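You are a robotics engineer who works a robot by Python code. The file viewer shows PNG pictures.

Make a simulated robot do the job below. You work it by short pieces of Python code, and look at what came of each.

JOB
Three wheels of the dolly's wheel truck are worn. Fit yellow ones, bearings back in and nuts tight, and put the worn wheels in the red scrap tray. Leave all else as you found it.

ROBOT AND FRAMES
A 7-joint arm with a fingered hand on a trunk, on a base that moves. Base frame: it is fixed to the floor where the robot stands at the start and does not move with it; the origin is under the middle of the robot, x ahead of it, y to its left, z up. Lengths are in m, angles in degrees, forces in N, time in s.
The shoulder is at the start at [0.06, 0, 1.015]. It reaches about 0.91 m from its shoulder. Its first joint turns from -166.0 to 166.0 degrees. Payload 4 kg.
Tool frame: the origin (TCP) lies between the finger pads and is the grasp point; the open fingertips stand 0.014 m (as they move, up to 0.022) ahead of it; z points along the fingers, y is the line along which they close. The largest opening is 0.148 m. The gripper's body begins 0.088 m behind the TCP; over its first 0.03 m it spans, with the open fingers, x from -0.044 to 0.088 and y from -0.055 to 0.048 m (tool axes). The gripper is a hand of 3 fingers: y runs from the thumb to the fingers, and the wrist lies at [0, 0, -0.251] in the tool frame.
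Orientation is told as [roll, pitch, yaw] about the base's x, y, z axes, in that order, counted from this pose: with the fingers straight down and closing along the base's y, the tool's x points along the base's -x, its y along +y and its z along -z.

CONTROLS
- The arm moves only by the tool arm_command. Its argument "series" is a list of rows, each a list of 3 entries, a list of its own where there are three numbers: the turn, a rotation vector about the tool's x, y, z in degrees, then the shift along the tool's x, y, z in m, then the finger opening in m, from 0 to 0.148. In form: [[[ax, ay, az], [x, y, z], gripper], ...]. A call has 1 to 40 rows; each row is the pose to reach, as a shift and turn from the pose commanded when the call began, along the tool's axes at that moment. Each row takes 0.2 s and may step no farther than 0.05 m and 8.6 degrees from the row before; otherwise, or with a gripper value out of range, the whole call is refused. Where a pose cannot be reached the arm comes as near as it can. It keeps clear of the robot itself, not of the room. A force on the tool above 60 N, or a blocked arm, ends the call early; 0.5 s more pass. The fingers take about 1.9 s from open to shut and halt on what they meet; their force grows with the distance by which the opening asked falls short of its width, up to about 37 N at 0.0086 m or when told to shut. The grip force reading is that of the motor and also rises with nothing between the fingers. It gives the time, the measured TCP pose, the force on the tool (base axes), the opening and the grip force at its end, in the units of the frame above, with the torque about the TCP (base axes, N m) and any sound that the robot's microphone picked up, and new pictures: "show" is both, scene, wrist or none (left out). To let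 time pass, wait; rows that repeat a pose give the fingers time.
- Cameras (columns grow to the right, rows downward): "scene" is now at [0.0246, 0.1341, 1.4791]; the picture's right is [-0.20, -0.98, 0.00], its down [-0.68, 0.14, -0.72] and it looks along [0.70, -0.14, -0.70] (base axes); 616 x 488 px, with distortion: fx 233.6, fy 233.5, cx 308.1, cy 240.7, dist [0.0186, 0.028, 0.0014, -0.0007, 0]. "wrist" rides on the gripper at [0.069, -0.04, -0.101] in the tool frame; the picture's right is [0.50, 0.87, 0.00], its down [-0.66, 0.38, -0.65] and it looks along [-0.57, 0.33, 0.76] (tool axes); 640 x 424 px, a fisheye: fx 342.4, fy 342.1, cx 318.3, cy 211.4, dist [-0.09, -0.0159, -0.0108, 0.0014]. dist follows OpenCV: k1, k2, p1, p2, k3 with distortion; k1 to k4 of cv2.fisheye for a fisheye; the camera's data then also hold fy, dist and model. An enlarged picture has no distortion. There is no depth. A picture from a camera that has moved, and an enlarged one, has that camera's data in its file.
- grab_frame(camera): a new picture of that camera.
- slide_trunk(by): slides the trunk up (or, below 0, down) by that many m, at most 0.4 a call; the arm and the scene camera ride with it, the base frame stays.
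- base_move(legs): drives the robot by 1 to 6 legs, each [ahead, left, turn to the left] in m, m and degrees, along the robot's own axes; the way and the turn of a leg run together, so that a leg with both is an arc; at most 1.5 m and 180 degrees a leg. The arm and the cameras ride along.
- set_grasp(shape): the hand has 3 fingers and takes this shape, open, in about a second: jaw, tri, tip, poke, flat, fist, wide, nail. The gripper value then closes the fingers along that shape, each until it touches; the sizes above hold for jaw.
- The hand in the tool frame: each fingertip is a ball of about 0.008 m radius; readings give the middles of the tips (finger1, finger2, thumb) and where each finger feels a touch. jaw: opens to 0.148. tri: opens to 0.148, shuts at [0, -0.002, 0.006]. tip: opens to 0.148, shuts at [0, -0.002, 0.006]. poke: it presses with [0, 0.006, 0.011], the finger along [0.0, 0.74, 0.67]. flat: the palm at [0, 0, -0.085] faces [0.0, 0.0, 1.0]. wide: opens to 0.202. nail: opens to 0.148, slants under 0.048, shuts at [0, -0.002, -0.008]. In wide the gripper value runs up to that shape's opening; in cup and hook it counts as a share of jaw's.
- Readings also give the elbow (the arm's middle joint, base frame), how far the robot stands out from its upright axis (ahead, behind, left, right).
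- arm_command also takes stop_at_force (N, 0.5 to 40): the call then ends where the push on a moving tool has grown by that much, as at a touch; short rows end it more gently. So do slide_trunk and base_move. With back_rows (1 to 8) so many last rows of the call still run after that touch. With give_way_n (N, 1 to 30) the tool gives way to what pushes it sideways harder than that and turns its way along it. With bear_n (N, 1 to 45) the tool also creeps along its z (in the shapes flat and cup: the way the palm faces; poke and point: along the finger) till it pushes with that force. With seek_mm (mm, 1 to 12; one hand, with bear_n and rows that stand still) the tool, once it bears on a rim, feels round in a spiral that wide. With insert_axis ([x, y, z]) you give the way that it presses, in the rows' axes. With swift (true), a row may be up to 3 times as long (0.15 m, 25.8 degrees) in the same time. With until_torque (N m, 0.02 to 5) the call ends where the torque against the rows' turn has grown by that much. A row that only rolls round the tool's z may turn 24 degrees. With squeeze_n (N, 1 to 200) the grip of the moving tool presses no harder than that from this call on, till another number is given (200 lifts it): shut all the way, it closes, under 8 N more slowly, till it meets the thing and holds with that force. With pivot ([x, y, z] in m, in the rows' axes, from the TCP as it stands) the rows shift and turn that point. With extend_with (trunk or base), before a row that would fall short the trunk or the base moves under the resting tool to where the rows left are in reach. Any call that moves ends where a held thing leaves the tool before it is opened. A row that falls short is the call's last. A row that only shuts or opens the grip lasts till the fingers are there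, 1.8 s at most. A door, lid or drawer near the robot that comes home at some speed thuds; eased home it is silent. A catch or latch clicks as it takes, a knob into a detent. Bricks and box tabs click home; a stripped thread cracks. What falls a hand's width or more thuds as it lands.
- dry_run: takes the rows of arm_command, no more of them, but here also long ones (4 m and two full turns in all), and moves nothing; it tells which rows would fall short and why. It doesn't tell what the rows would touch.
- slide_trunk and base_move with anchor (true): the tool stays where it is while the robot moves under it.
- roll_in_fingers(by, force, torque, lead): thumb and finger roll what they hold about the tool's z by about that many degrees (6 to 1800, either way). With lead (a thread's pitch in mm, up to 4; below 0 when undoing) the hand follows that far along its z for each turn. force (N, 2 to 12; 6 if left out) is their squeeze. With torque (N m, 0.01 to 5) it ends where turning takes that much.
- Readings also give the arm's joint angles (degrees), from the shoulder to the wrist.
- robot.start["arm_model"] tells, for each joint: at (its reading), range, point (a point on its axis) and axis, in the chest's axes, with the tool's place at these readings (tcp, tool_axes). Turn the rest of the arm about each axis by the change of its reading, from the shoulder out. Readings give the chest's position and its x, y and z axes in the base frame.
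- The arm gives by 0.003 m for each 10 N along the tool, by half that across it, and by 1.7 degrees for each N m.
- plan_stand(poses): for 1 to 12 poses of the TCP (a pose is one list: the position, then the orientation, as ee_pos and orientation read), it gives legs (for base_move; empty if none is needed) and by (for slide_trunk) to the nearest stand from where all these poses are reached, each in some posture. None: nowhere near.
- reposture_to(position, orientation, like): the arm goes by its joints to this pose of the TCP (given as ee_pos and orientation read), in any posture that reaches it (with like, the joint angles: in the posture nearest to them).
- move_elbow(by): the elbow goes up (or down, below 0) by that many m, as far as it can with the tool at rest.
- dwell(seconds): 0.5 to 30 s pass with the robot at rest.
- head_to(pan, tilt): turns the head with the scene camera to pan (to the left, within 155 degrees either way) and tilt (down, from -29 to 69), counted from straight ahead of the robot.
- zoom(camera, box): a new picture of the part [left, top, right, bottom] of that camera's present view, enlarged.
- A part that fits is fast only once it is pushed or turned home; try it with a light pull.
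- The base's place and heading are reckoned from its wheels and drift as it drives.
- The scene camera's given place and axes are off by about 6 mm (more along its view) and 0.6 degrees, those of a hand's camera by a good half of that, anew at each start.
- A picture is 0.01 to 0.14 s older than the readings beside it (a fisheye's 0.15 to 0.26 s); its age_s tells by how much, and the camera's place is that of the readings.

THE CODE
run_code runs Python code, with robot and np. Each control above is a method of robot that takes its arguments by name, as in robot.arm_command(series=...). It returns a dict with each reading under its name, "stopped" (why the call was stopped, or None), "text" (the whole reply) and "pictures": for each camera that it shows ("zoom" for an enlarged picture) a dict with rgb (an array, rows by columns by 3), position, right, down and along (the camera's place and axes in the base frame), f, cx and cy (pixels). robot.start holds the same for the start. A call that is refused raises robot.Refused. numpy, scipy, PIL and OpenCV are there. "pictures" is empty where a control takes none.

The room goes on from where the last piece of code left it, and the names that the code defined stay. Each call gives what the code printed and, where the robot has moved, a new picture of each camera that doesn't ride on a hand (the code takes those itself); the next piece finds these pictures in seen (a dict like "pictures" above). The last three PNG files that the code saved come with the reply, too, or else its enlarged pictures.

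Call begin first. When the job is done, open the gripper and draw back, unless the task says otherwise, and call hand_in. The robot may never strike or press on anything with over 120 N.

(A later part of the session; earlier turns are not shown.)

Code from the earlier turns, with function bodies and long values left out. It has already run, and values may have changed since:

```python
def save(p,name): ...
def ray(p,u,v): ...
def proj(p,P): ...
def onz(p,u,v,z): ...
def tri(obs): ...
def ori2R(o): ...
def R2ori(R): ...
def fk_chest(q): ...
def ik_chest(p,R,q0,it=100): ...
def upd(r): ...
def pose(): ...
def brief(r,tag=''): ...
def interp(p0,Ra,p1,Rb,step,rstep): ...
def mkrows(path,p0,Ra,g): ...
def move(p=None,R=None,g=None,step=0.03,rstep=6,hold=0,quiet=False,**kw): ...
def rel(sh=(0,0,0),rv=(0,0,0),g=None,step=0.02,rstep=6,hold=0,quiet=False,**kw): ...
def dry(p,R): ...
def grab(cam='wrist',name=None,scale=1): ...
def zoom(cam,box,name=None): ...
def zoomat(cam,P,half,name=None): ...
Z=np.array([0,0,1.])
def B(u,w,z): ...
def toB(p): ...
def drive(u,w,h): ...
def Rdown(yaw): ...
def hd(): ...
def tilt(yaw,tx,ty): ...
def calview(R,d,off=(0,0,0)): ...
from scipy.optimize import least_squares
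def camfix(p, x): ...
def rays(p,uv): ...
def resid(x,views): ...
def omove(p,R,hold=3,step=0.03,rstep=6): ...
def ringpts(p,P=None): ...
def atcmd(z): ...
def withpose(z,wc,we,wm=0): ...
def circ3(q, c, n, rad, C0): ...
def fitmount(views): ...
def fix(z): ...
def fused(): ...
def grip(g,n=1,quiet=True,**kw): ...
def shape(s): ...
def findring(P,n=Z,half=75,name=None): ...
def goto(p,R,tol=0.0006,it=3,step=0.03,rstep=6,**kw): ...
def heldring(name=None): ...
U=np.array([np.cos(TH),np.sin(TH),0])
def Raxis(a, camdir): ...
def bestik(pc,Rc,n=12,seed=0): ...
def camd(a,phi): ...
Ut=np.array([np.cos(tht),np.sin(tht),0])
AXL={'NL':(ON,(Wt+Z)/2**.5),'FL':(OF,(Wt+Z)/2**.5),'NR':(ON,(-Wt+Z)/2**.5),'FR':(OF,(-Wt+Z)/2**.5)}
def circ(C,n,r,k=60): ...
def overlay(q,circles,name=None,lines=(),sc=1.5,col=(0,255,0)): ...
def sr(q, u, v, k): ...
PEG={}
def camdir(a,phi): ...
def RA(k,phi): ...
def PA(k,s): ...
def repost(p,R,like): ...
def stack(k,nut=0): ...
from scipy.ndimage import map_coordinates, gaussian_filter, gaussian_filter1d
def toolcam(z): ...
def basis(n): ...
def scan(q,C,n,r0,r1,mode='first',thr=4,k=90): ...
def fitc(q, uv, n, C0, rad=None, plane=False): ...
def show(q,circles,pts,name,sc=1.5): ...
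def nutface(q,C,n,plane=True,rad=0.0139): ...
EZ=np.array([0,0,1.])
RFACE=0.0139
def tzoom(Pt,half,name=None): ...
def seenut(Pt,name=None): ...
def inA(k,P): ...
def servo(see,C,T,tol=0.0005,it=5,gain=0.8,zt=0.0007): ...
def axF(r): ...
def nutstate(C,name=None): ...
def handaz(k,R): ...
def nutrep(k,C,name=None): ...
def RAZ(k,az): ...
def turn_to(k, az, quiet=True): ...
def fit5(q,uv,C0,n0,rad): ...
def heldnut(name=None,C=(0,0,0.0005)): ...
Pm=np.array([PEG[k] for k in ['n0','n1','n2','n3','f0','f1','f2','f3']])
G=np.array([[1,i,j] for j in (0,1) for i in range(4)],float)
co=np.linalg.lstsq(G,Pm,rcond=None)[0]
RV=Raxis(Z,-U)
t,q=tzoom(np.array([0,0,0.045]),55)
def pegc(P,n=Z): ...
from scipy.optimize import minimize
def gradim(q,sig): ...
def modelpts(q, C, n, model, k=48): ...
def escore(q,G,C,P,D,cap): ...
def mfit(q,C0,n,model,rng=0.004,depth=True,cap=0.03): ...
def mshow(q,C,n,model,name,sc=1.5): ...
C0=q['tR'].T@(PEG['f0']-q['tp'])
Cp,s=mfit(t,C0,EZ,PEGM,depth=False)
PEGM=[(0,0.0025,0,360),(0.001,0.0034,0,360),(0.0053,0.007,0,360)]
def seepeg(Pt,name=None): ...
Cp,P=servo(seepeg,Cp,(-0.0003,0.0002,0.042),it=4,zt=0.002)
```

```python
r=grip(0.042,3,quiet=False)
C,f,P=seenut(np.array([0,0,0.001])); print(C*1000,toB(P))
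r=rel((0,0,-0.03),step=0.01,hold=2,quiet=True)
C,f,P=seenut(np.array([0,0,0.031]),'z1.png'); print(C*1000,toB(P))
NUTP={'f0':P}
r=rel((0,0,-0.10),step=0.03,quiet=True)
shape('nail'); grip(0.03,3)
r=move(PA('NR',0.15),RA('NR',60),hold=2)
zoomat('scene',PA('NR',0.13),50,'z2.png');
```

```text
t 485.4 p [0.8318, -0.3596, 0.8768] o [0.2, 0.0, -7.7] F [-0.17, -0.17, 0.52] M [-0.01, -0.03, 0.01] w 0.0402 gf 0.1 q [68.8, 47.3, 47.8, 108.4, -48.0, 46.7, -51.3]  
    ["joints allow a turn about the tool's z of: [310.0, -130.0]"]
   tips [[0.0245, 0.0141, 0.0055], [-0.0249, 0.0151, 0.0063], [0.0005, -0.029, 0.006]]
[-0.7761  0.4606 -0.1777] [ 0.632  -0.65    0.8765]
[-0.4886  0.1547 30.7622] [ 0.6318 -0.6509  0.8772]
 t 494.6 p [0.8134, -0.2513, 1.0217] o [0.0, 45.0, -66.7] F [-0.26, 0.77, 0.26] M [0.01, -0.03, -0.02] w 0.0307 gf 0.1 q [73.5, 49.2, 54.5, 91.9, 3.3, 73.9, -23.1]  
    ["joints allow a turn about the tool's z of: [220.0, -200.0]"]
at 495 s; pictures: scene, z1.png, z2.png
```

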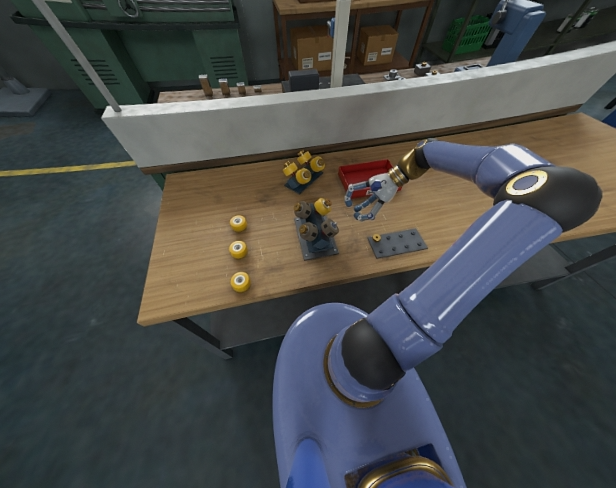

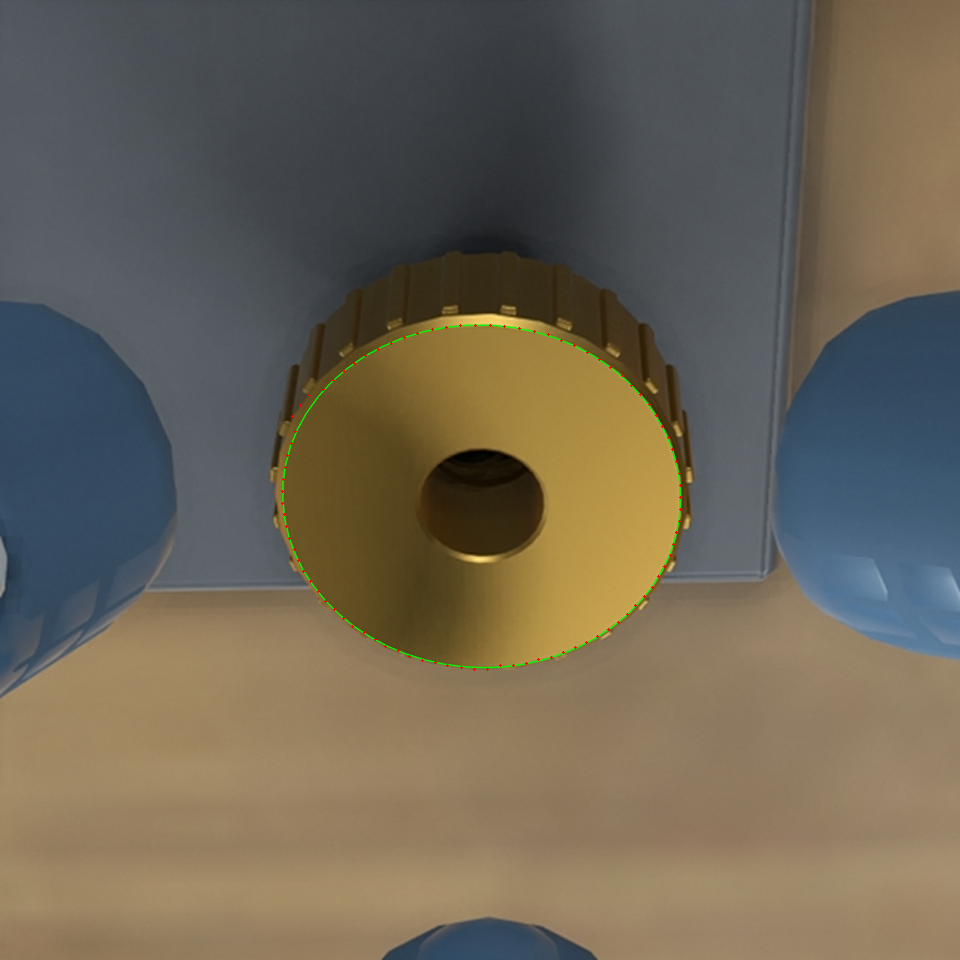

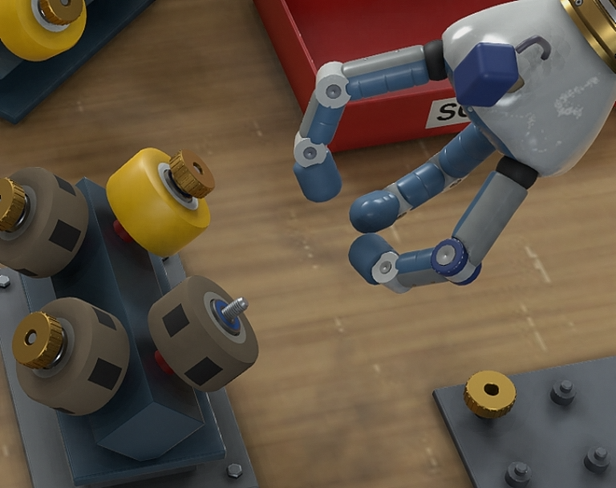

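```python
RSEAL=0.0092
def sealpts(t,C,n,k=120):
    im=gaussian_filter(t['rgb'].astype(float),(0.7,0.7,0)); bl=(im[...,2]-im[...,0])/(im[...,2]+im[...,0]+10)
    e1,e2=basis(n); out=[]
    for a in np.linspace(0,2*np.pi,k,endpoint=False):
        d=e1*np.cos(a)+e2*np.sin(a); p0,p1=proj(t,[C+d*0.0065,C+d*0.0112]); m=int(np.linalg.norm(p1-p0)*3)+4
        uv=p0+np.outer(np.linspace(0,1,m),p1-p0)
        v=map_coordinates(bl,[uv[:,1],uv[:,0]],order=1); b=map_coordinates(im[...,2]-im[...,0],[uv[:,1],uv[:,0]],order=1)
        i0=np.argmax(v[:int(m*0.55)])
        if v[i0]<0.25: continue
        j=np.nonzero(v[i0:]<0.55*v[i0])[0]
        if len(j)==0: continue
        out.append(uv[i0+j[0]])
    return np.array(out)
def sealcoarse(t,C,n,rng=0.006):
    im=t['rgb'].astype(float); bl=np.clip((im[...,2]-im[...,0])/(im[...,2]+im[...,0]+10),0,0.5); e1,e2=basis(n)
    a=np.linspace(0,2*np.pi,36,endpoint=False); D=np.outer(np.cos(a),e1)+np.outer(np.sin(a),e2); best=(-9,C)
    for x in np.arange(-rng,rng+1e-9,0.0005):
        for y in np.arange(-rng,rng+1e-9,0.0005):
            c=C+e1*x+e2*y; uv=proj(t,np.vstack([c+D*0.008,c+D*0.0102,c+D*0.005])); v=map_coordinates(bl,[uv[:,1],uv[:,0]],order=1)
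            s=v[:36].mean()-0.5*v[36:].mean()
            if s>best[0]: best=(s,c)
    return best[1]
def seeseal(Pt,name=None,plane=False,tilt=False,n=EZ):
    t,q=tzoom(Pt,55); C=sealcoarse(t,np.array(Pt,float),n)
    uv=sealpts(t,C,n); C,r_,f=fitc(t,uv,n,C,RSEAL,True)
    uv=sealpts(t,C,n); C,r_,f=fitc(t,uv,n,C,RSEAL,plane)
    if tilt:
        C,n,f=fit5(t,uv,C,n,RSEAL); uv=sealpts(t,C,n); C,n,f=fit5(t,uv,C,n,RSEAL); print('   seal',C*1000,'tilt',np.degrees(n[:2]),round(f,2),len(uv))
    if plane: print('   r',r_*1000,len(uv))
    if name: show(t,[(C,n,r_)],uv,name)
    seeseal.n=n
    return C,f,q['tp']+q['tR']@C
def intool(P):
    p,R=fused(); return R.T@(P-p)
grip(0.034,2)
AXO={k:np.zeros(3) for k in AXL}
for s in [0.11,0.10,0.09,0.085]:
    r=move(PA('NR',s)+Ut*0.001,RA('NR',60),hold=2,quiet=True,step=0.01)
    C,f,P=seeseal(intool(PA('NR',0.0692)),'z1.png',plane=True); print(C*1000,f,inA('NR',P))
```

```text
r 9.33401940882713 102
[-1.3565  1.7998 40.4563] 1.0 [ 1.9172 -1.0209 69.2036]
   r 9.354451027462968 102
[ 0.2299  0.5516 32.1591] 1.0 [ 1.0254 -1.5925 69.2007]
   r 9.292500220843655 101
[-1.0017 -0.2374 21.2215] 0.9900990099009901 [ 0.9721 -0.248  69.1892]
   r 9.290173241217538 101
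[-0.8499  0.3824 16.542 ] 1.0 [ 0.6659 -1.4547 69.2121]
at 499 s; pictures: scene, z1.png
```

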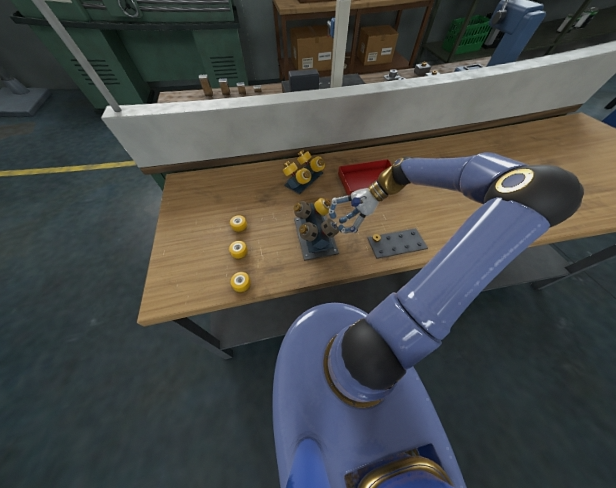

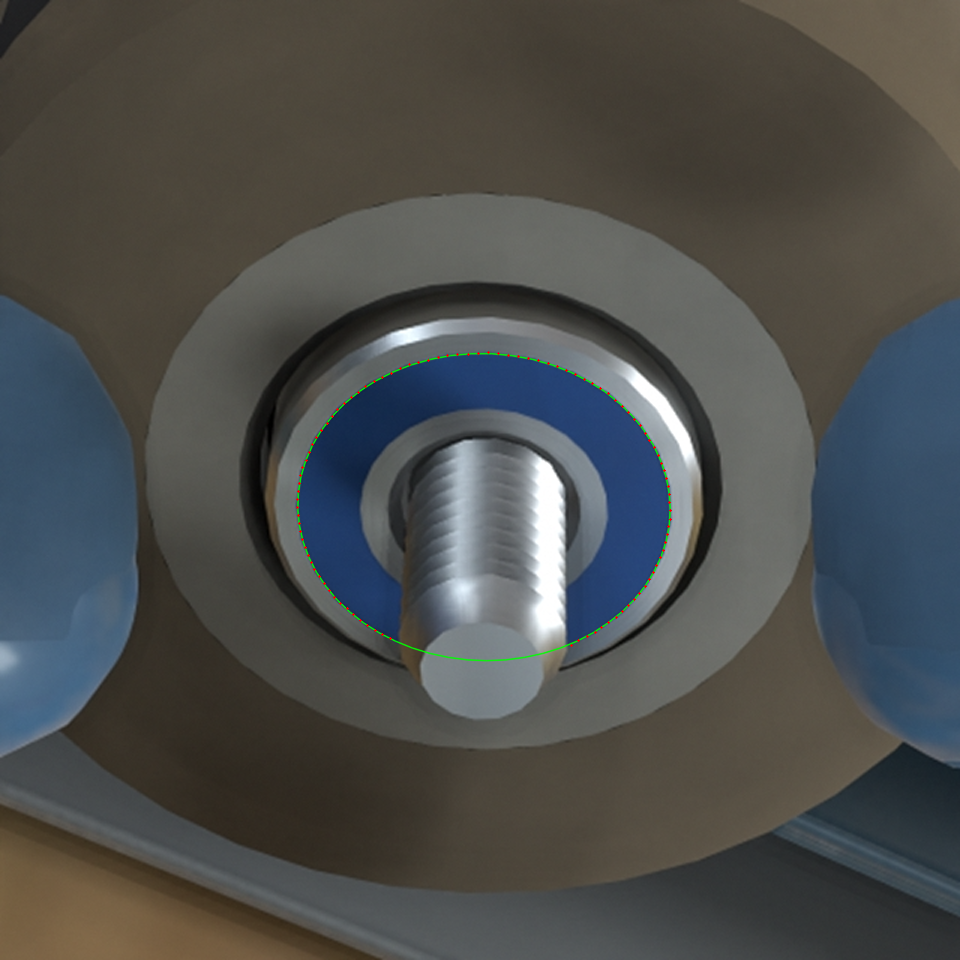

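```python
RSEAL=0.00932
grip(0.030,2)
C,P=servo(seeseal,C,(0,0.0,0.004),it=5)
r=rel((0,0,0.012),step=0.001,stop_at_force=2.5)
print(r['fingertips'],axF(r))
C,f,P=seeseal(np.array([0,0,-0.002]),'z1.png'); print(C*1000,f,inA('NR',P))
zoomat('scene',PA('NR',0.07),30,'z2.png');
```

```text
see [-1.2063  0.4524 17.1389] 1.0
   see [-0.0815  1.6583  2.4782] 1.0
   see [ 1.3797 -0.5566  3.9189] 1.0
   see [ 0.771  -0.4337  4.3858] 1.0
   see [-1.3702  0.2333  3.2705] 1.0
   see [0.009  0.2363 4.2171] 0.99
 t 506.0 p [0.789, -0.1986, 0.9608] o [0.0, 44.6, -66.8] F [0.4, -0.8, 0.2] M [0.02, 0.02, 0.0] w 0.0286 gf 0.1 q [70.0, 52.2, 53.7, 101.8, 1.7, 60.0, -21.8] STOP stopped in row 8: the force on the tool changed by as much as was asked; the commanded pose now lies on the row's line, as far along as the tool got
    ['touch: [-, -, [0.0022, -0.0206, -0.0004]]', "joints allow a turn about the tool's z of: [230.0, -200.0]", "stopped in row 8: the force on the tool changed by as much as was asked; the commanded pose now lies on the row's line, as far along as the tool got"]
[[0.0201, 0.0102, -0.0083], [-0.0204, 0.0106, -0.0077], [-0.0006, -0.0227, -0.0083]] (array([-0.4953,  0.0525, -0.7693]), array([0.0075, 0.0263, 0.0074]))
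[ 0.0028 -0.0105 -0.5223] 1.0 [ 0.3211 -1.542  68.1535]
at 506 s; pictures: scene, z1.png, z2.png
```

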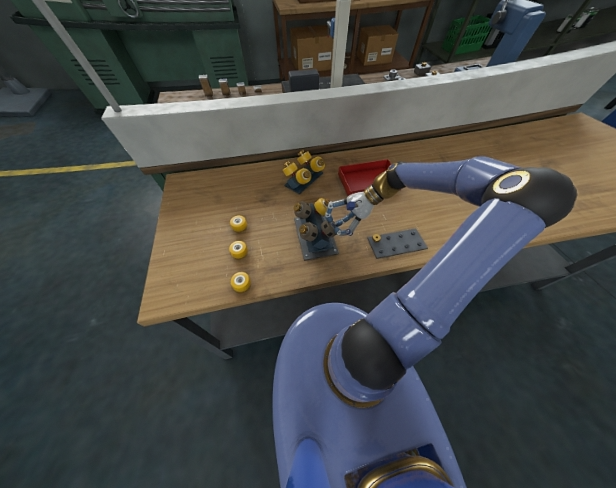

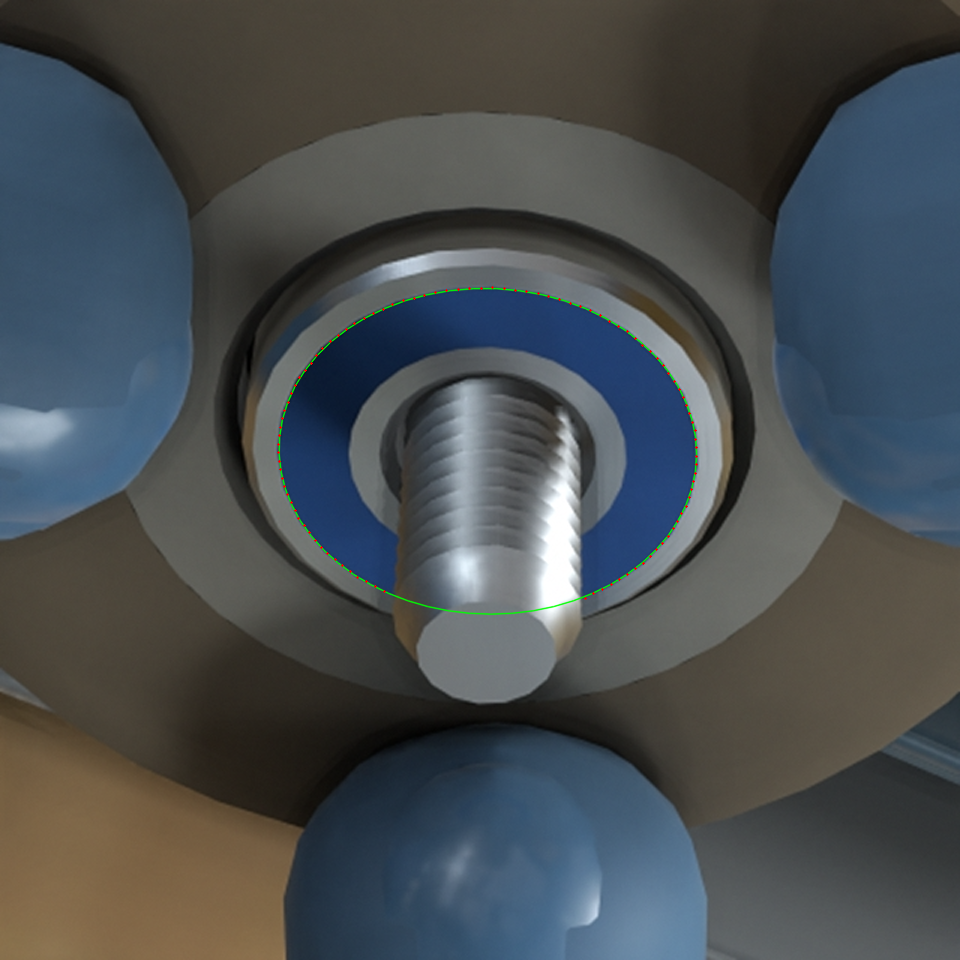

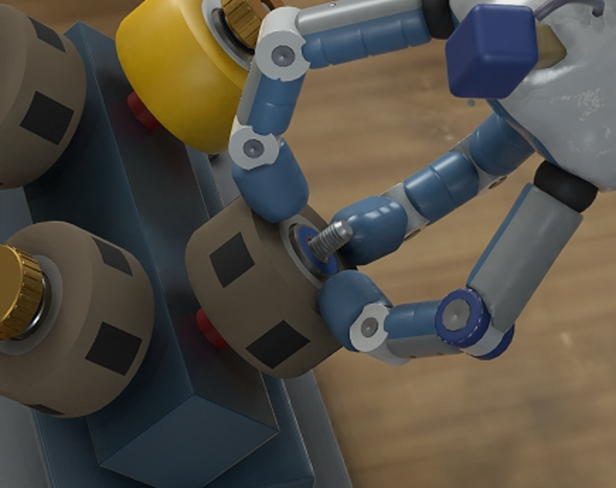

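```python
r=grip(0.030,5,quiet=False,bear_n=3); print(axF(r))
C,f,P=seeseal(np.array([0,0,-0.002])); print(C*1000,f,inA('NR',P))
r=grip(0.0,8,quiet=False,bear_n=3,squeeze_n=5); print(axF(r))
C,f,P=seeseal(np.array([0,0,-0.002]),'z1.png'); print(C*1000,f,inA('NR',P))
zoomat('scene',PA('NR',0.07),30,'z2.png');
```

```text
t 507.3 p [0.7902, -0.1979, 0.9611] o [0.0, 44.6, -66.8] F [0.32, -1.6, 2.34] M [0.01, 0.01, 0.01] w 0.0301 gf 0.1 q [69.9, 52.3, 53.7, 101.7, 1.7, 59.9, -21.8]  
    ['touch: [[0.0165, 0.0087, -0.0015], [-0.0163, 0.0101, -0.0002], [0.0007, -0.022, -0.0014]]', "joints allow a turn about the tool's z of: [230.0, -200.0]"]
   tips [[0.0196, 0.0102, -0.009], [-0.0204, 0.0106, -0.0077], [-0.0006, -0.0227, -0.0083]]
(array([ 0.5062, -0.3362, -2.7873]), array([ 0.0108,  0.0131, -0.0034]))
[ 0.3189  0.0162 -0.9642] 1.0 [ 1.4096 -1.0978 68.8418]
 t 509.3 p [0.7903, -0.1981, 0.9614] o [0.0, 44.6, -66.8] F [0.78, -1.72, 2.59] M [0.02, -0.01, 0.02] w 0.0162 gf 5.0 q [70.0, 52.2, 53.7, 101.7, 1.7, 60.0, -21.9]  
    ['touch: [[0.0117, 0.0041, -0.0004], [-0.0085, 0.0039, -0.0007], [0.0, -0.0121, -0.0013]]', "joints allow a turn about the tool's z of: [230.0, -200.0]"]
   tips [[0.0136, 0.0074, -0.0083], [-0.0129, 0.0081, -0.0079], [0.0, -0.0172, -0.0082]]
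(array([ 0.4741,  0.0393, -3.1699]), array([ 0.0019,  0.0144, -0.0262]))
[ 0.4638 -0.1657 -1.0239] 0.5729166666666666 [ 1.2474 -0.8974 69.2726]
at 509 s; pictures: scene, z1.png, z2.png
```

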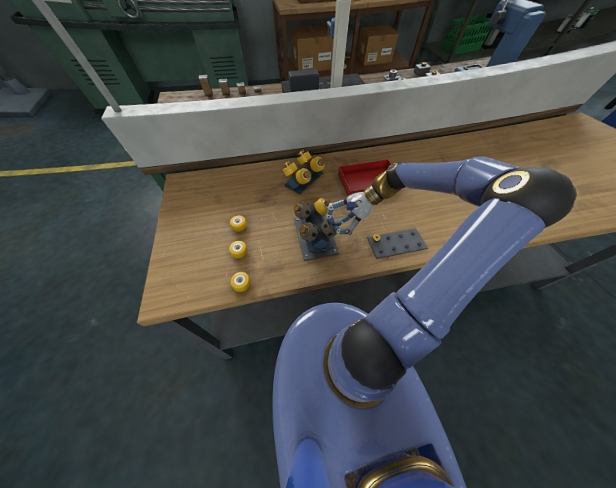

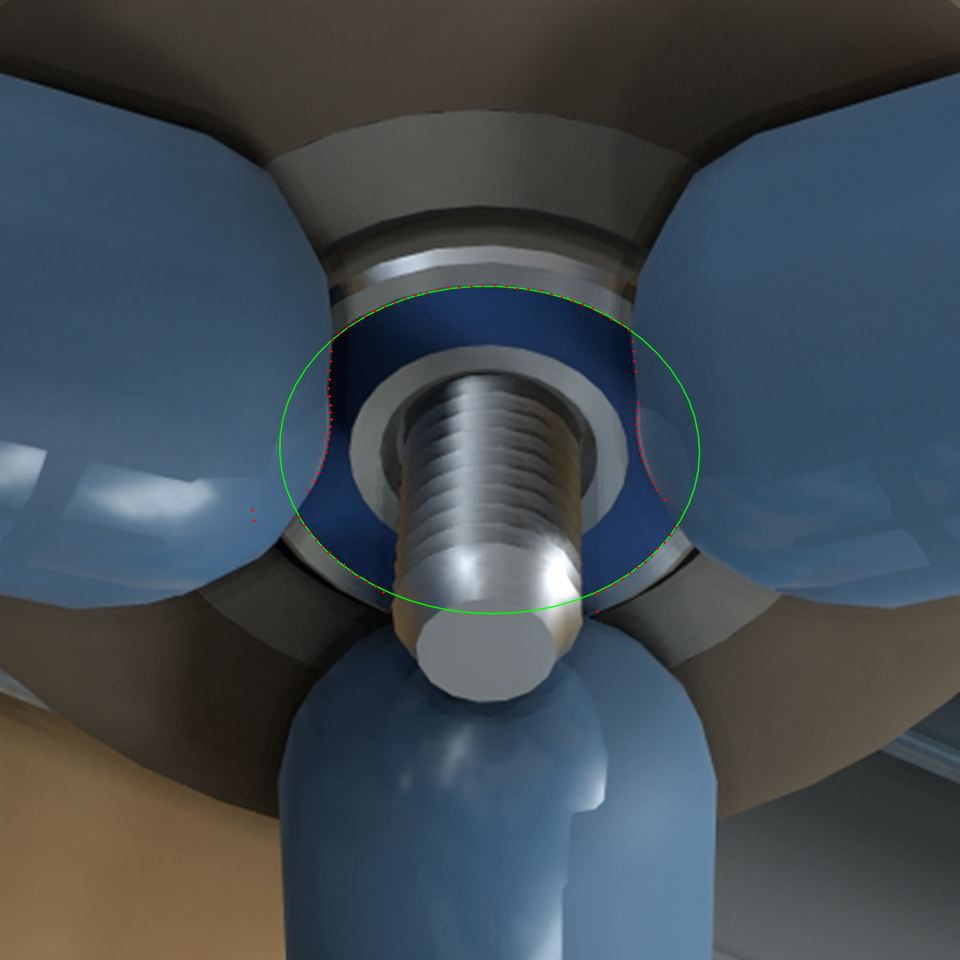

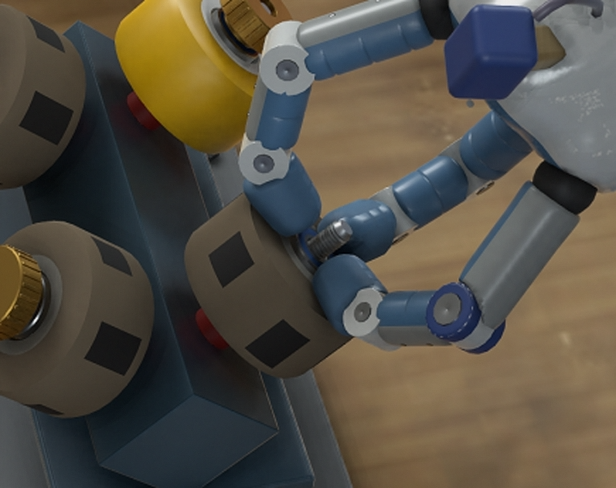

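```python
r=rel((0,0,-0.007),step=0.0035,hold=2); print(r['fingertips'],axF(r))
C,f,P=seeseal(np.array([0,0,0.001]),'z1.png'); print(C*1000,f,inA('NR',P))
zoomat('scene',PA('NR',0.07),30,'z2.png');
```

```text
t 510.2 p [0.7919, -0.2031, 0.9658] o [0.0, 44.6, -66.7] F [-1.83, 0.45, 0.31] M [0.01, -0.04, 0.0] w 0.0162 gf 5.0 q [70.3, 51.9, 53.8, 101.0, 1.8, 61.0, -22.0]  
    ['touch: [[0.0101, 0.0037, -0.001], [-0.0087, 0.0043, -0.0007], [0.0, -0.0116, -0.0009]]', "joints allow a turn about the tool's z of: [230.0, -200.0]"]
[[0.0136, 0.0074, -0.0083], [-0.0129, 0.0081, -0.0079], [0.0, -0.0172, -0.0082]] (array([ 1.0273, -1.5028,  0.5777]), array([-0.029 , -0.0066, -0.0286]))
[ 1.0215 -0.4296 -1.572 ] 0.5229357798165137 [ 0.8927 -0.5227 76.6762]
at 510 s; pictures: scene, z1.png, z2.png
```

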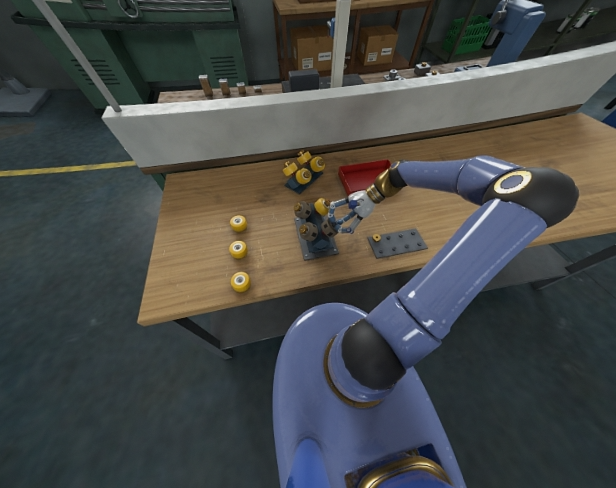

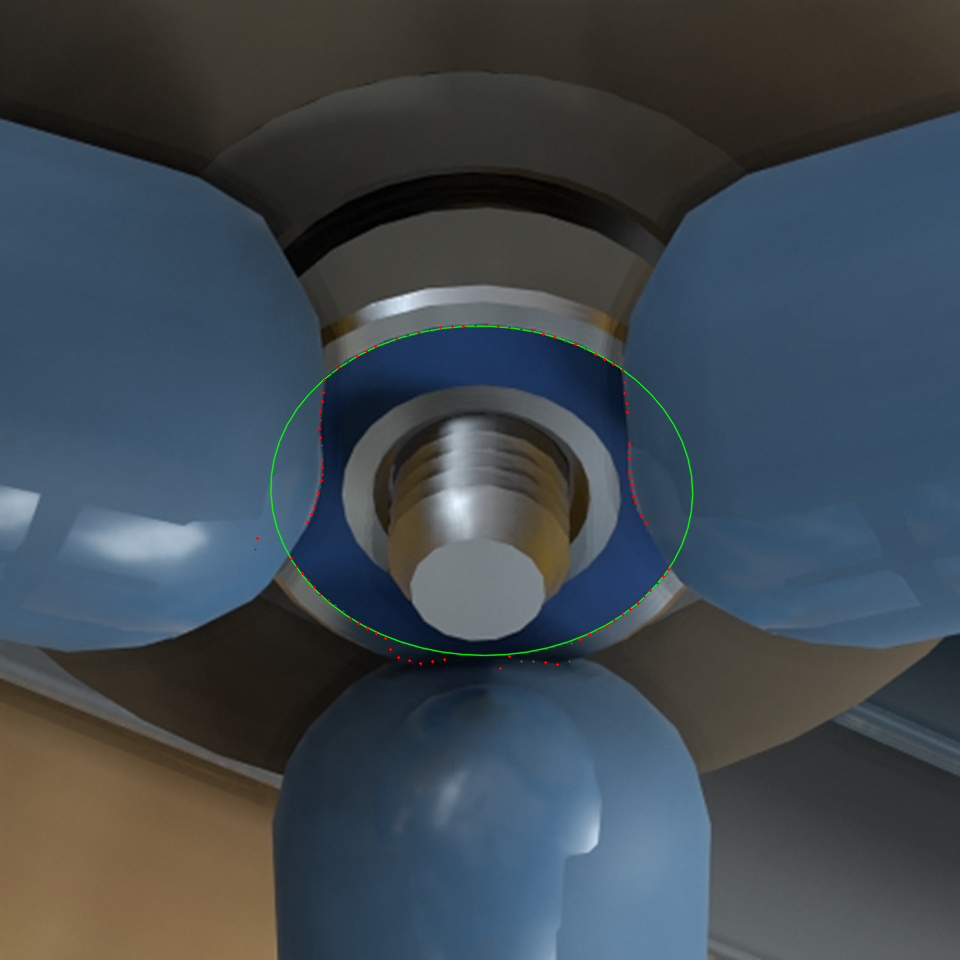

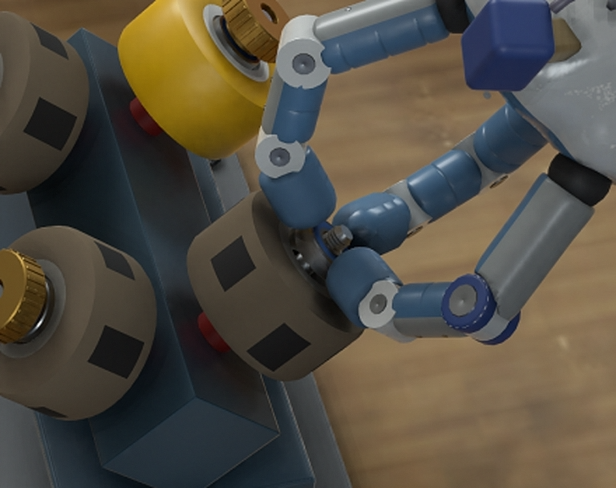

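```python
r=rel((0.0005,-0.0004,-0.004),step=0.001,hold=2); print(axF(r))
r=rel((0,0,-0.012),step=0.002,hold=2); print(axF(r),r['fingertips'])
C,f,P=seeseal(np.array([0,0,-0.001]),'z1.png',tilt=True); print(C*1000,f,inA('NR',P))
zoomat('scene',PA('NR',0.08),30,'z2.png');
```

```text
t 511.7 p [0.7922, -0.2034, 0.9675] o [0.0, 44.6, -66.7] F [-0.62, -0.01, 0.07] M [0.02, 0.03, 0.01] w 0.0161 gf 4.3 q [70.5, 51.7, 53.8, 100.8, 1.9, 61.4, -22.0]  
    ['touch: [[0.0104, 0.004, -0.0006], [-0.0091, 0.0041, -0.0011], [0.0004, -0.0123, -0.0007]]', "joints allow a turn about the tool's z of: [230.0, -200.0]"]
(array([ 0.2172, -0.5734,  0.1159]), array([0.021 , 0.0302, 0.0067]))
 t 513.4 p [0.7954, -0.2125, 0.9768] o [0.0, 44.6, -66.8] F [-0.27, -0.16, -0.2] M [-0.05, -0.01, -0.02] w 0.0161 gf 4.7 q [71.3, 51.0, 54.1, 99.7, 2.1, 63.5, -22.3]  
    ['touch: [[0.0109, 0.0037, -0.0011], [-0.0098, 0.0041, -0.0009], [0.0001, -0.0107, -0.0016]]', "joints allow a turn about the tool's z of: [230.0, -200.0]"]
(array([-0.1694, -0.3112,  0.1138]), array([-0.0066, -0.0499,  0.0216])) [[0.0136, 0.0074, -0.0083], [-0.0129, 0.0081, -0.0079], [0.0002, -0.0166, -0.0076]]
   seal [-0.3637  0.3908  0.1506] tilt [-1.3502  1.3481] 0.53 108
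[-0.3637  0.3908  0.1506] 0.5277777777777778 [ 1.19   -1.8209 90.0754]
at 513 s; pictures: scene, z1.png, z2.png
```

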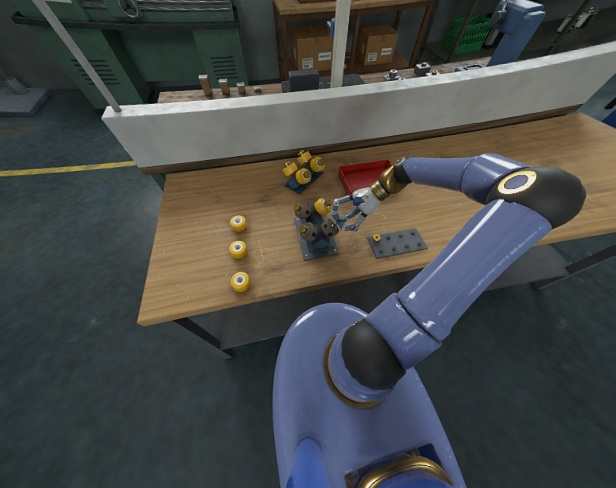

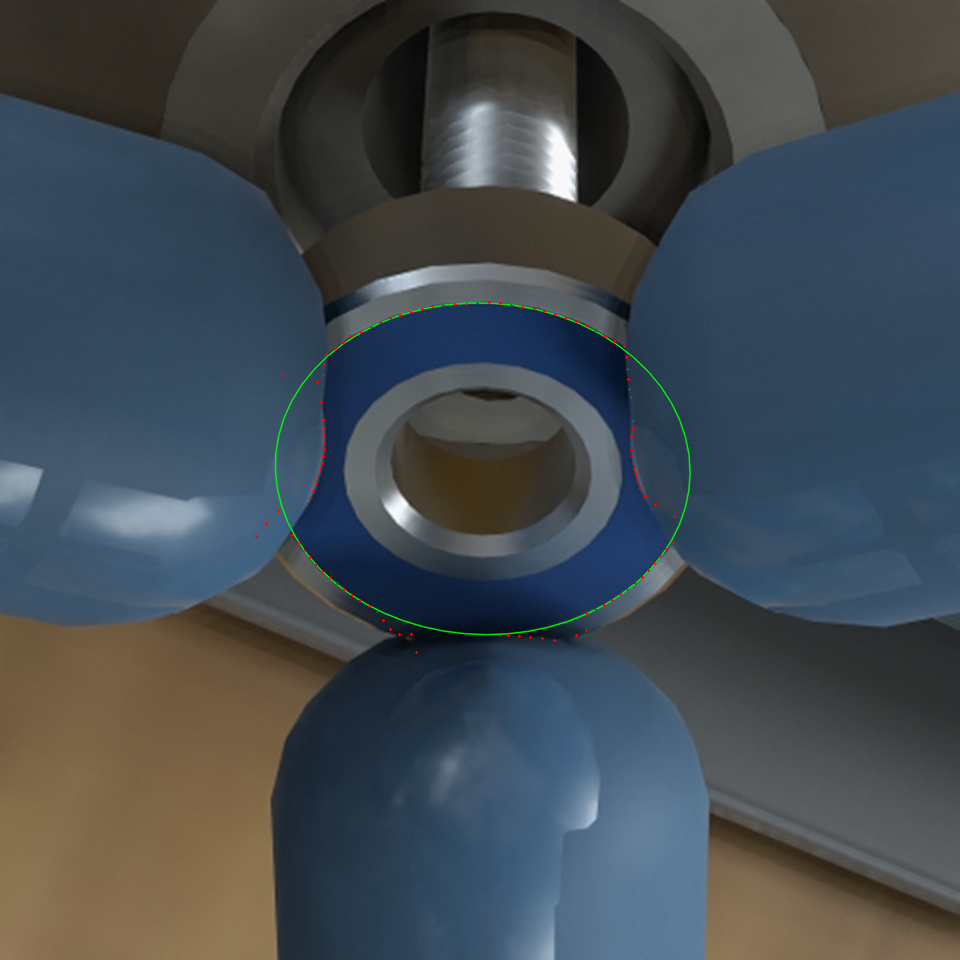

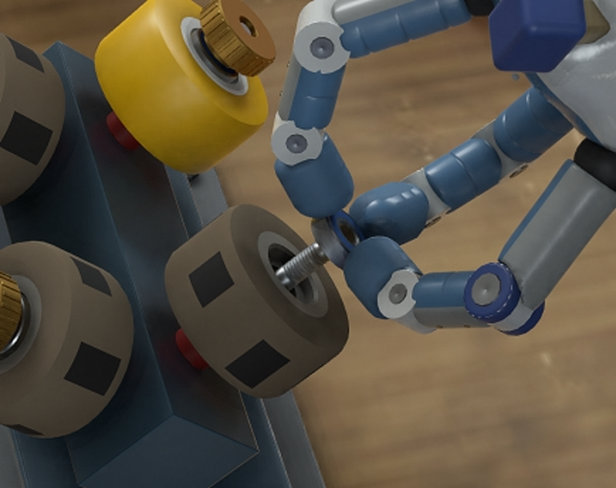

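```python
def sealinner(t,C,n,k=120):
    im=gaussian_filter(t['rgb'].astype(float),(0.7,0.7,0)); bl=(im[...,2]-im[...,0])/(im[...,2]+im[...,0]+10)
    e1,e2=basis(n); out=[]
    for a in np.linspace(0,2*np.pi,k,endpoint=False):
        d=e1*np.cos(a)+e2*np.sin(a); p0,p1=proj(t,[C+d*0.0072,C+d*0.0048]); m=int(np.linalg.norm(p1-p0)*3)+4
        uv=p0+np.outer(np.linspace(0,1,m),p1-p0); v=map_coordinates(bl,[uv[:,1],uv[:,0]],order=1)
        i0=np.argmax(v[:int(m*0.4)])
        if v[i0]<0.25: continue
        j=np.nonzero(v[i0:]<0.55*v[i0])[0]
        if len(j): out.append(uv[i0+j[0]])
    return np.array(out)
RIN=0.00615
def heldbrg(name=None,C=(0,0,-0.001)):
    t,q=tzoom(C,55); C=sealcoarse(t,np.array(C,float),EZ,0.003); n=EZ
    uv=sealinner(t,C,n); C,r_,f=fitc(t,uv,n,C,RIN,True)
    for it in range(2):
        u1=sealinner(t,C,n); u2=sealpts(t,C,n); o,d=rays(t,np.vstack([u1,u2])); isin=np.r_[np.ones(len(u1)),np.zeros(len(u2))]>0; e1,e2=basis(n); C0=C;n0=n
        def un(x):
            m=n0+e1*x[3]/20+e2*x[4]/20; return C0+x[:3]/1000,m/np.linalg.norm(m)
        def fn(x):
            c,m=un(x); P=o+d*(((c-o)@m)/(d@m))[:,None]; return (np.linalg.norm(P-c,axis=1)-np.where(isin,RIN+x[5]/1000,RSEAL))*1000
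        s=least_squares(fn,np.zeros(6),loss='cauchy',f_scale=0.05); C,n=un(s.x)
    if name: show(t,[(C,n,RSEAL),(C,n,RIN)],np.vstack([u1,u2]),name)
    f=float(np.mean(np.abs(s.fun)<0.1))
    print('held brg',C*1000,'tilt',np.degrees(n[:2]),round(f,2),'rin',round(RIN*1000+s.x[5],3)); return C,n
heldbrg()
r=rel((0,0,-0.015),step=0.005,quiet=True)
r=move(B(0.60,-0.60,0.98),RV,quiet=True,step=0.012,rstep=3)
r=move(PEG['n0']+Z*0.036,RV,hold=2,step=0.012)
Cb,nb=heldbrg('z1.png')
Cp,s,P=seepeg(intool(PEG['n0']),'z2.png'); print(Cp*1000,s)
```

```text
held brg [ 0.7532 -0.2005 -1.3193] tilt [0.3375 0.069 ] 0.75 rin 6.175
 t 522.0 p [0.7879, -0.3805, 0.902] o [0.2, -0.1, -7.4] F [-0.16, -0.25, 0.09] M [-0.04, -0.01, -0.01] w 0.0162 gf 3.8 q [76.6, 39.2, 50.0, 117.4, -43.7, 44.0, -56.2]  
    ['touch: [[0.0112, 0.0035, -0.0004], [-0.0081, 0.0042, -0.0008], [-0.0002, -0.0106, -0.0009]]', "joints allow a turn about the tool's z of: [320.0, -130.0]"]
held brg [ 0.9805 -0.2151 -1.6412] tilt [ 1.3685 -2.0869] 0.77 rin 6.145
     peg base [ 0.5829 -0.6532  0.8665]
[-0.4189 -0.1562 35.0518] 0.7024305748525635
at 522 s; pictures: scene, z1.png, z2.png
```

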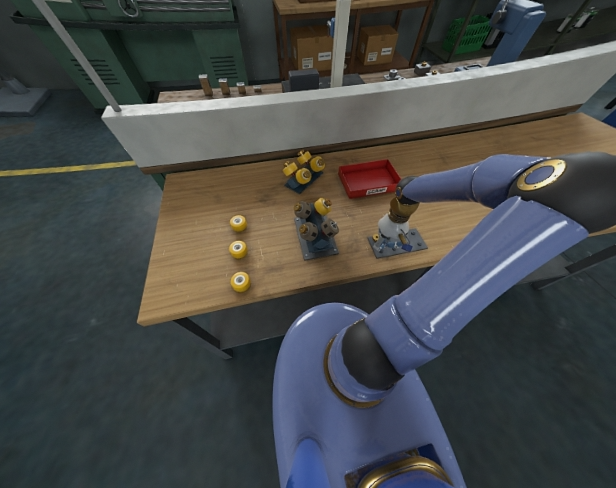

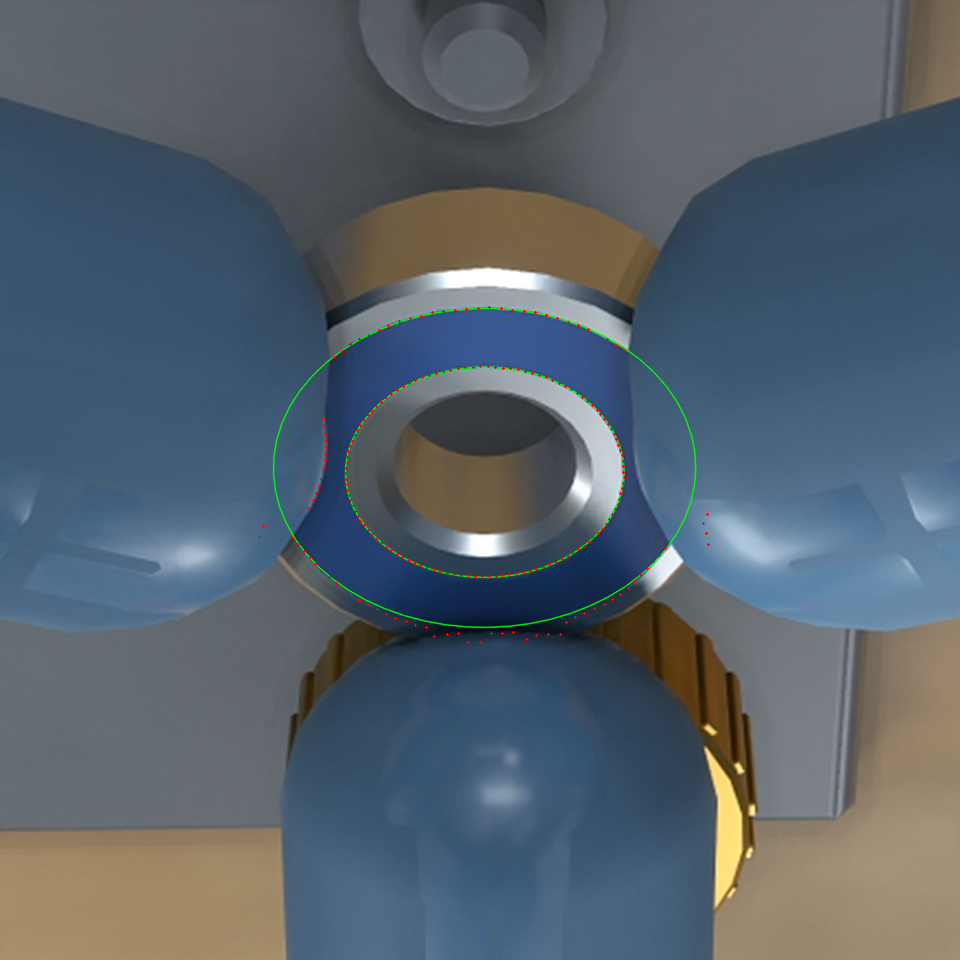

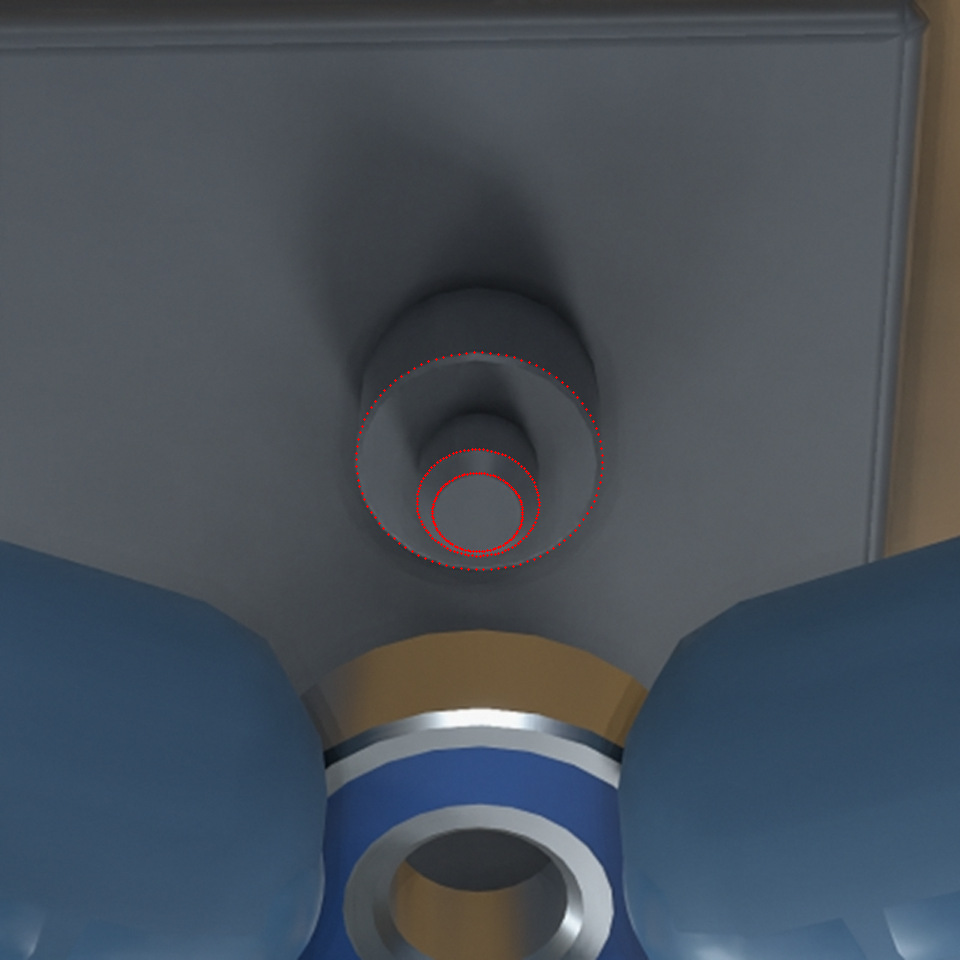

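```python
r=move(PEG['n2']+Z*0.034,RV,hold=2,step=0.012)
Cp,P=servo(seepeg,intool(PEG['n2']),(0.0006,-0.0002,0.030),it=4,zt=0.002,tol=0.0006)
r=rel((0,0,Cp[2]-0.006-0.003),step=0.006,hold=1)
zoomat('scene',PEG['n2']+Z*0.01,30,'z2.png')
r=rel((0,0,0.010),step=0.001,stop_at_force=1.5)
print(fused()[0]); Cb,nb=heldbrg('z1.png')
```

```text
t 524.3 p [0.8265, -0.4721, 0.9011] o [-0.1, -0.2, -8.0] F [0.29, -0.08, 0.11] M [-0.02, -0.03, 0.0] w 0.0162 gf 4.3 q [81.8, 46.6, 48.6, 103.3, -44.5, 51.0, -68.6]  
    ['touch: [[0.011, 0.004, -0.0013], [-0.009, 0.0041, -0.0011], [-0.0001, -0.0111, -0.0009]]', "joints allow a turn about the tool's z of: [320.0, -120.0]"]
     peg base [ 0.584  -0.7526  0.8665]
   see [-0.7475 -0.0242 35.0168] 0.66
     peg base [ 0.5838 -0.7515  0.8665]
   see [ 0.9355  0.3611 30.0882] 0.66
     peg base [ 0.5839 -0.7516  0.8665]
   see [ 0.7408  0.1659 30.0856] 0.67
 t 527.1 p [0.8279, -0.4736, 0.8758] o [-0.1, -0.3, -8.0] F [1.0, -0.7, -0.5] M [0.0, -0.01, 0.01] w 0.0162 gf 4.2 q [80.0, 49.2, 45.8, 103.3, -46.8, 48.1, -67.2]  
    ['touch: [[0.0102, 0.0038, -0.0011], [-0.0093, 0.0042, -0.001], [0.0003, -0.0105, -0.001]]', "joints allow a turn about the tool's z of: [320.0, -120.0]"]
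 t 528.9 p [0.8272, -0.4723, 0.8711] o [-0.1, -0.3, -8.0] F [-0.7, 1.1, -0.5] M [-0.01, 0.01, 0.02] w 0.0166 gf 3.7 q [79.6, 49.5, 45.4, 103.3, -47.1, 47.8, -66.9] STOP stopped in row 6: the force on the tool changed by as much as was asked; the commanded pose now lies on the row's line, as far along as the tool got
    ['touch: [[0.0103, 0.0038, -0.0016], [-0.0096, 0.004, -0.0013], [0.0006, -0.0115, -0.0009]]', "joints allow a turn about the tool's z of: [320.0, -120.0]", "stopped in row 6: the force on the tool changed by as much as was asked; the commanded pose now lies on the row's line, as far along as the tool got"]
[ 0.8274 -0.4735  0.8713]
held brg [ 0.7746 -0.5582 -1.9235] tilt [1.0875 1.1053] 0.77 rin 6.133
at 529 s; pictures: scene, z2.png, z1.png
```

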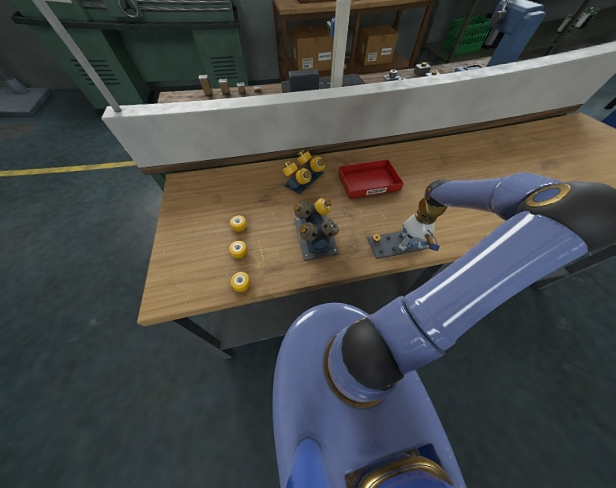

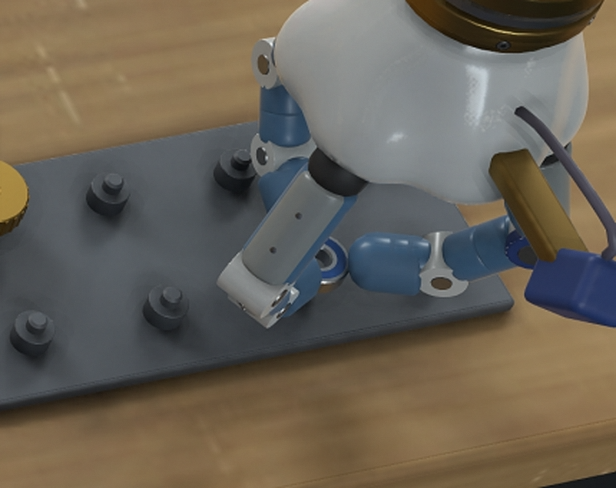

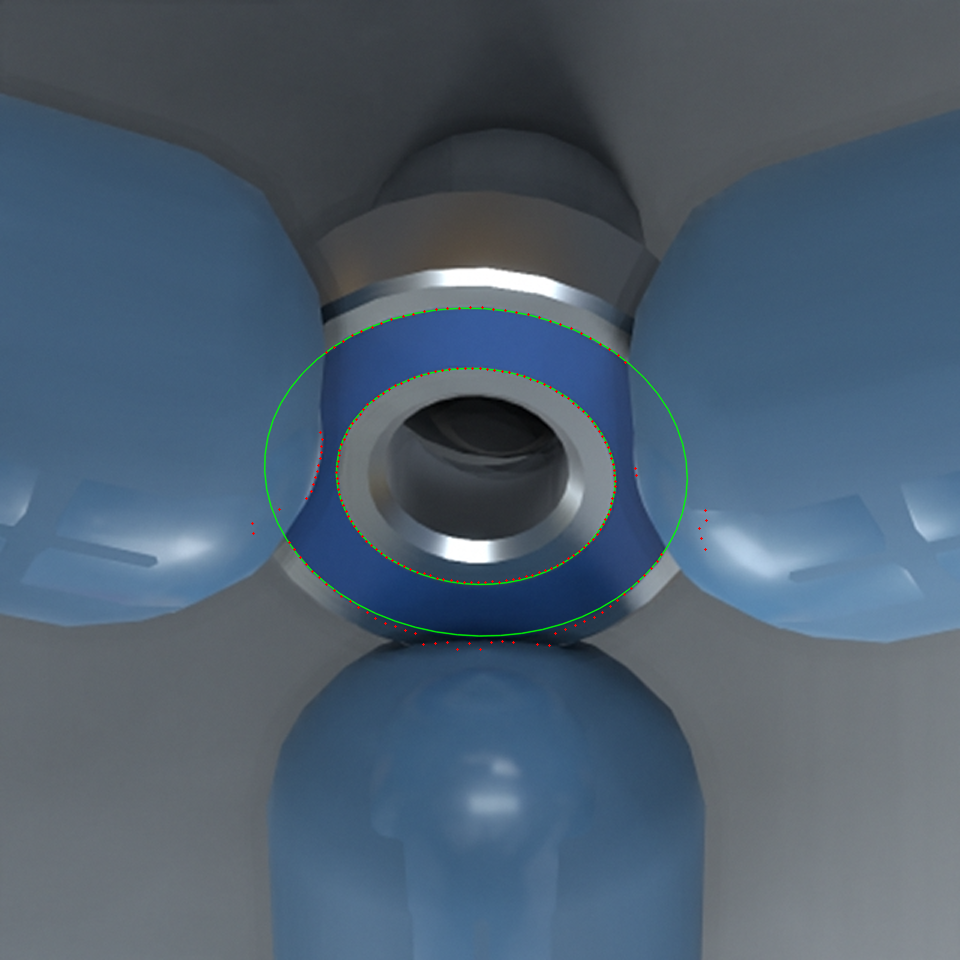

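```python
RIGHT=np.array([0.5,0.866,0]); AWAY=np.array([-0.866,0.5,0])
r=rel(RIGHT*0.0012,hold=2)
r=rel((0,0,0.006),step=0.001,stop_at_force=2.0)
print(fused()[0]); Cb,nb=heldbrg('z1.png')
```

```text
t 529.7 p [0.8262, -0.4721, 0.8721] o [-0.1, -0.3, -8.0] F [-0.01, 0.1, 0.13] M [0.0, -0.02, 0.0] w 0.0166 gf 4.8 q [79.6, 49.4, 45.4, 103.4, -47.0, 47.8, -66.8]  
    ['touch: [[0.0093, 0.0044, -0.0012], [-0.0088, 0.0033, -0.0009], [-0.0002, -0.0118, -0.0022]]', "joints allow a turn about the tool's z of: [320.0, -120.0]"]
 t 531.4 p [0.8268, -0.4728, 0.8685] o [-0.1, -0.3, -8.0] F [0.4, -0.2, 0.2] M [-0.02, -0.03, -0.03] w 0.017 gf 4.9 q [79.4, 49.7, 45.0, 103.5, -47.3, 47.3, -66.7] STOP stopped in row 6: the force on the tool changed by as much as was asked; the commanded pose now lies on the row's line, as far along as the tool got
    ['touch: [[0.0103, 0.0046, -0.0014], [-0.009, 0.0046, -0.0001], [0.0, -0.0108, -0.0028]]', "joints allow a turn about the tool's z of: [320.0, -120.0]", "stopped in row 6: the force on the tool changed by as much as was asked; the commanded pose now lies on the row's line, as far along as the tool got"]
[ 0.8264 -0.4725  0.8688]
held brg [ 1.109  -0.4603 -2.2457] tilt [ 1.1003 -0.8918] 0.78 rin 6.132
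at 531 s; pictures: scene, z1.png
```

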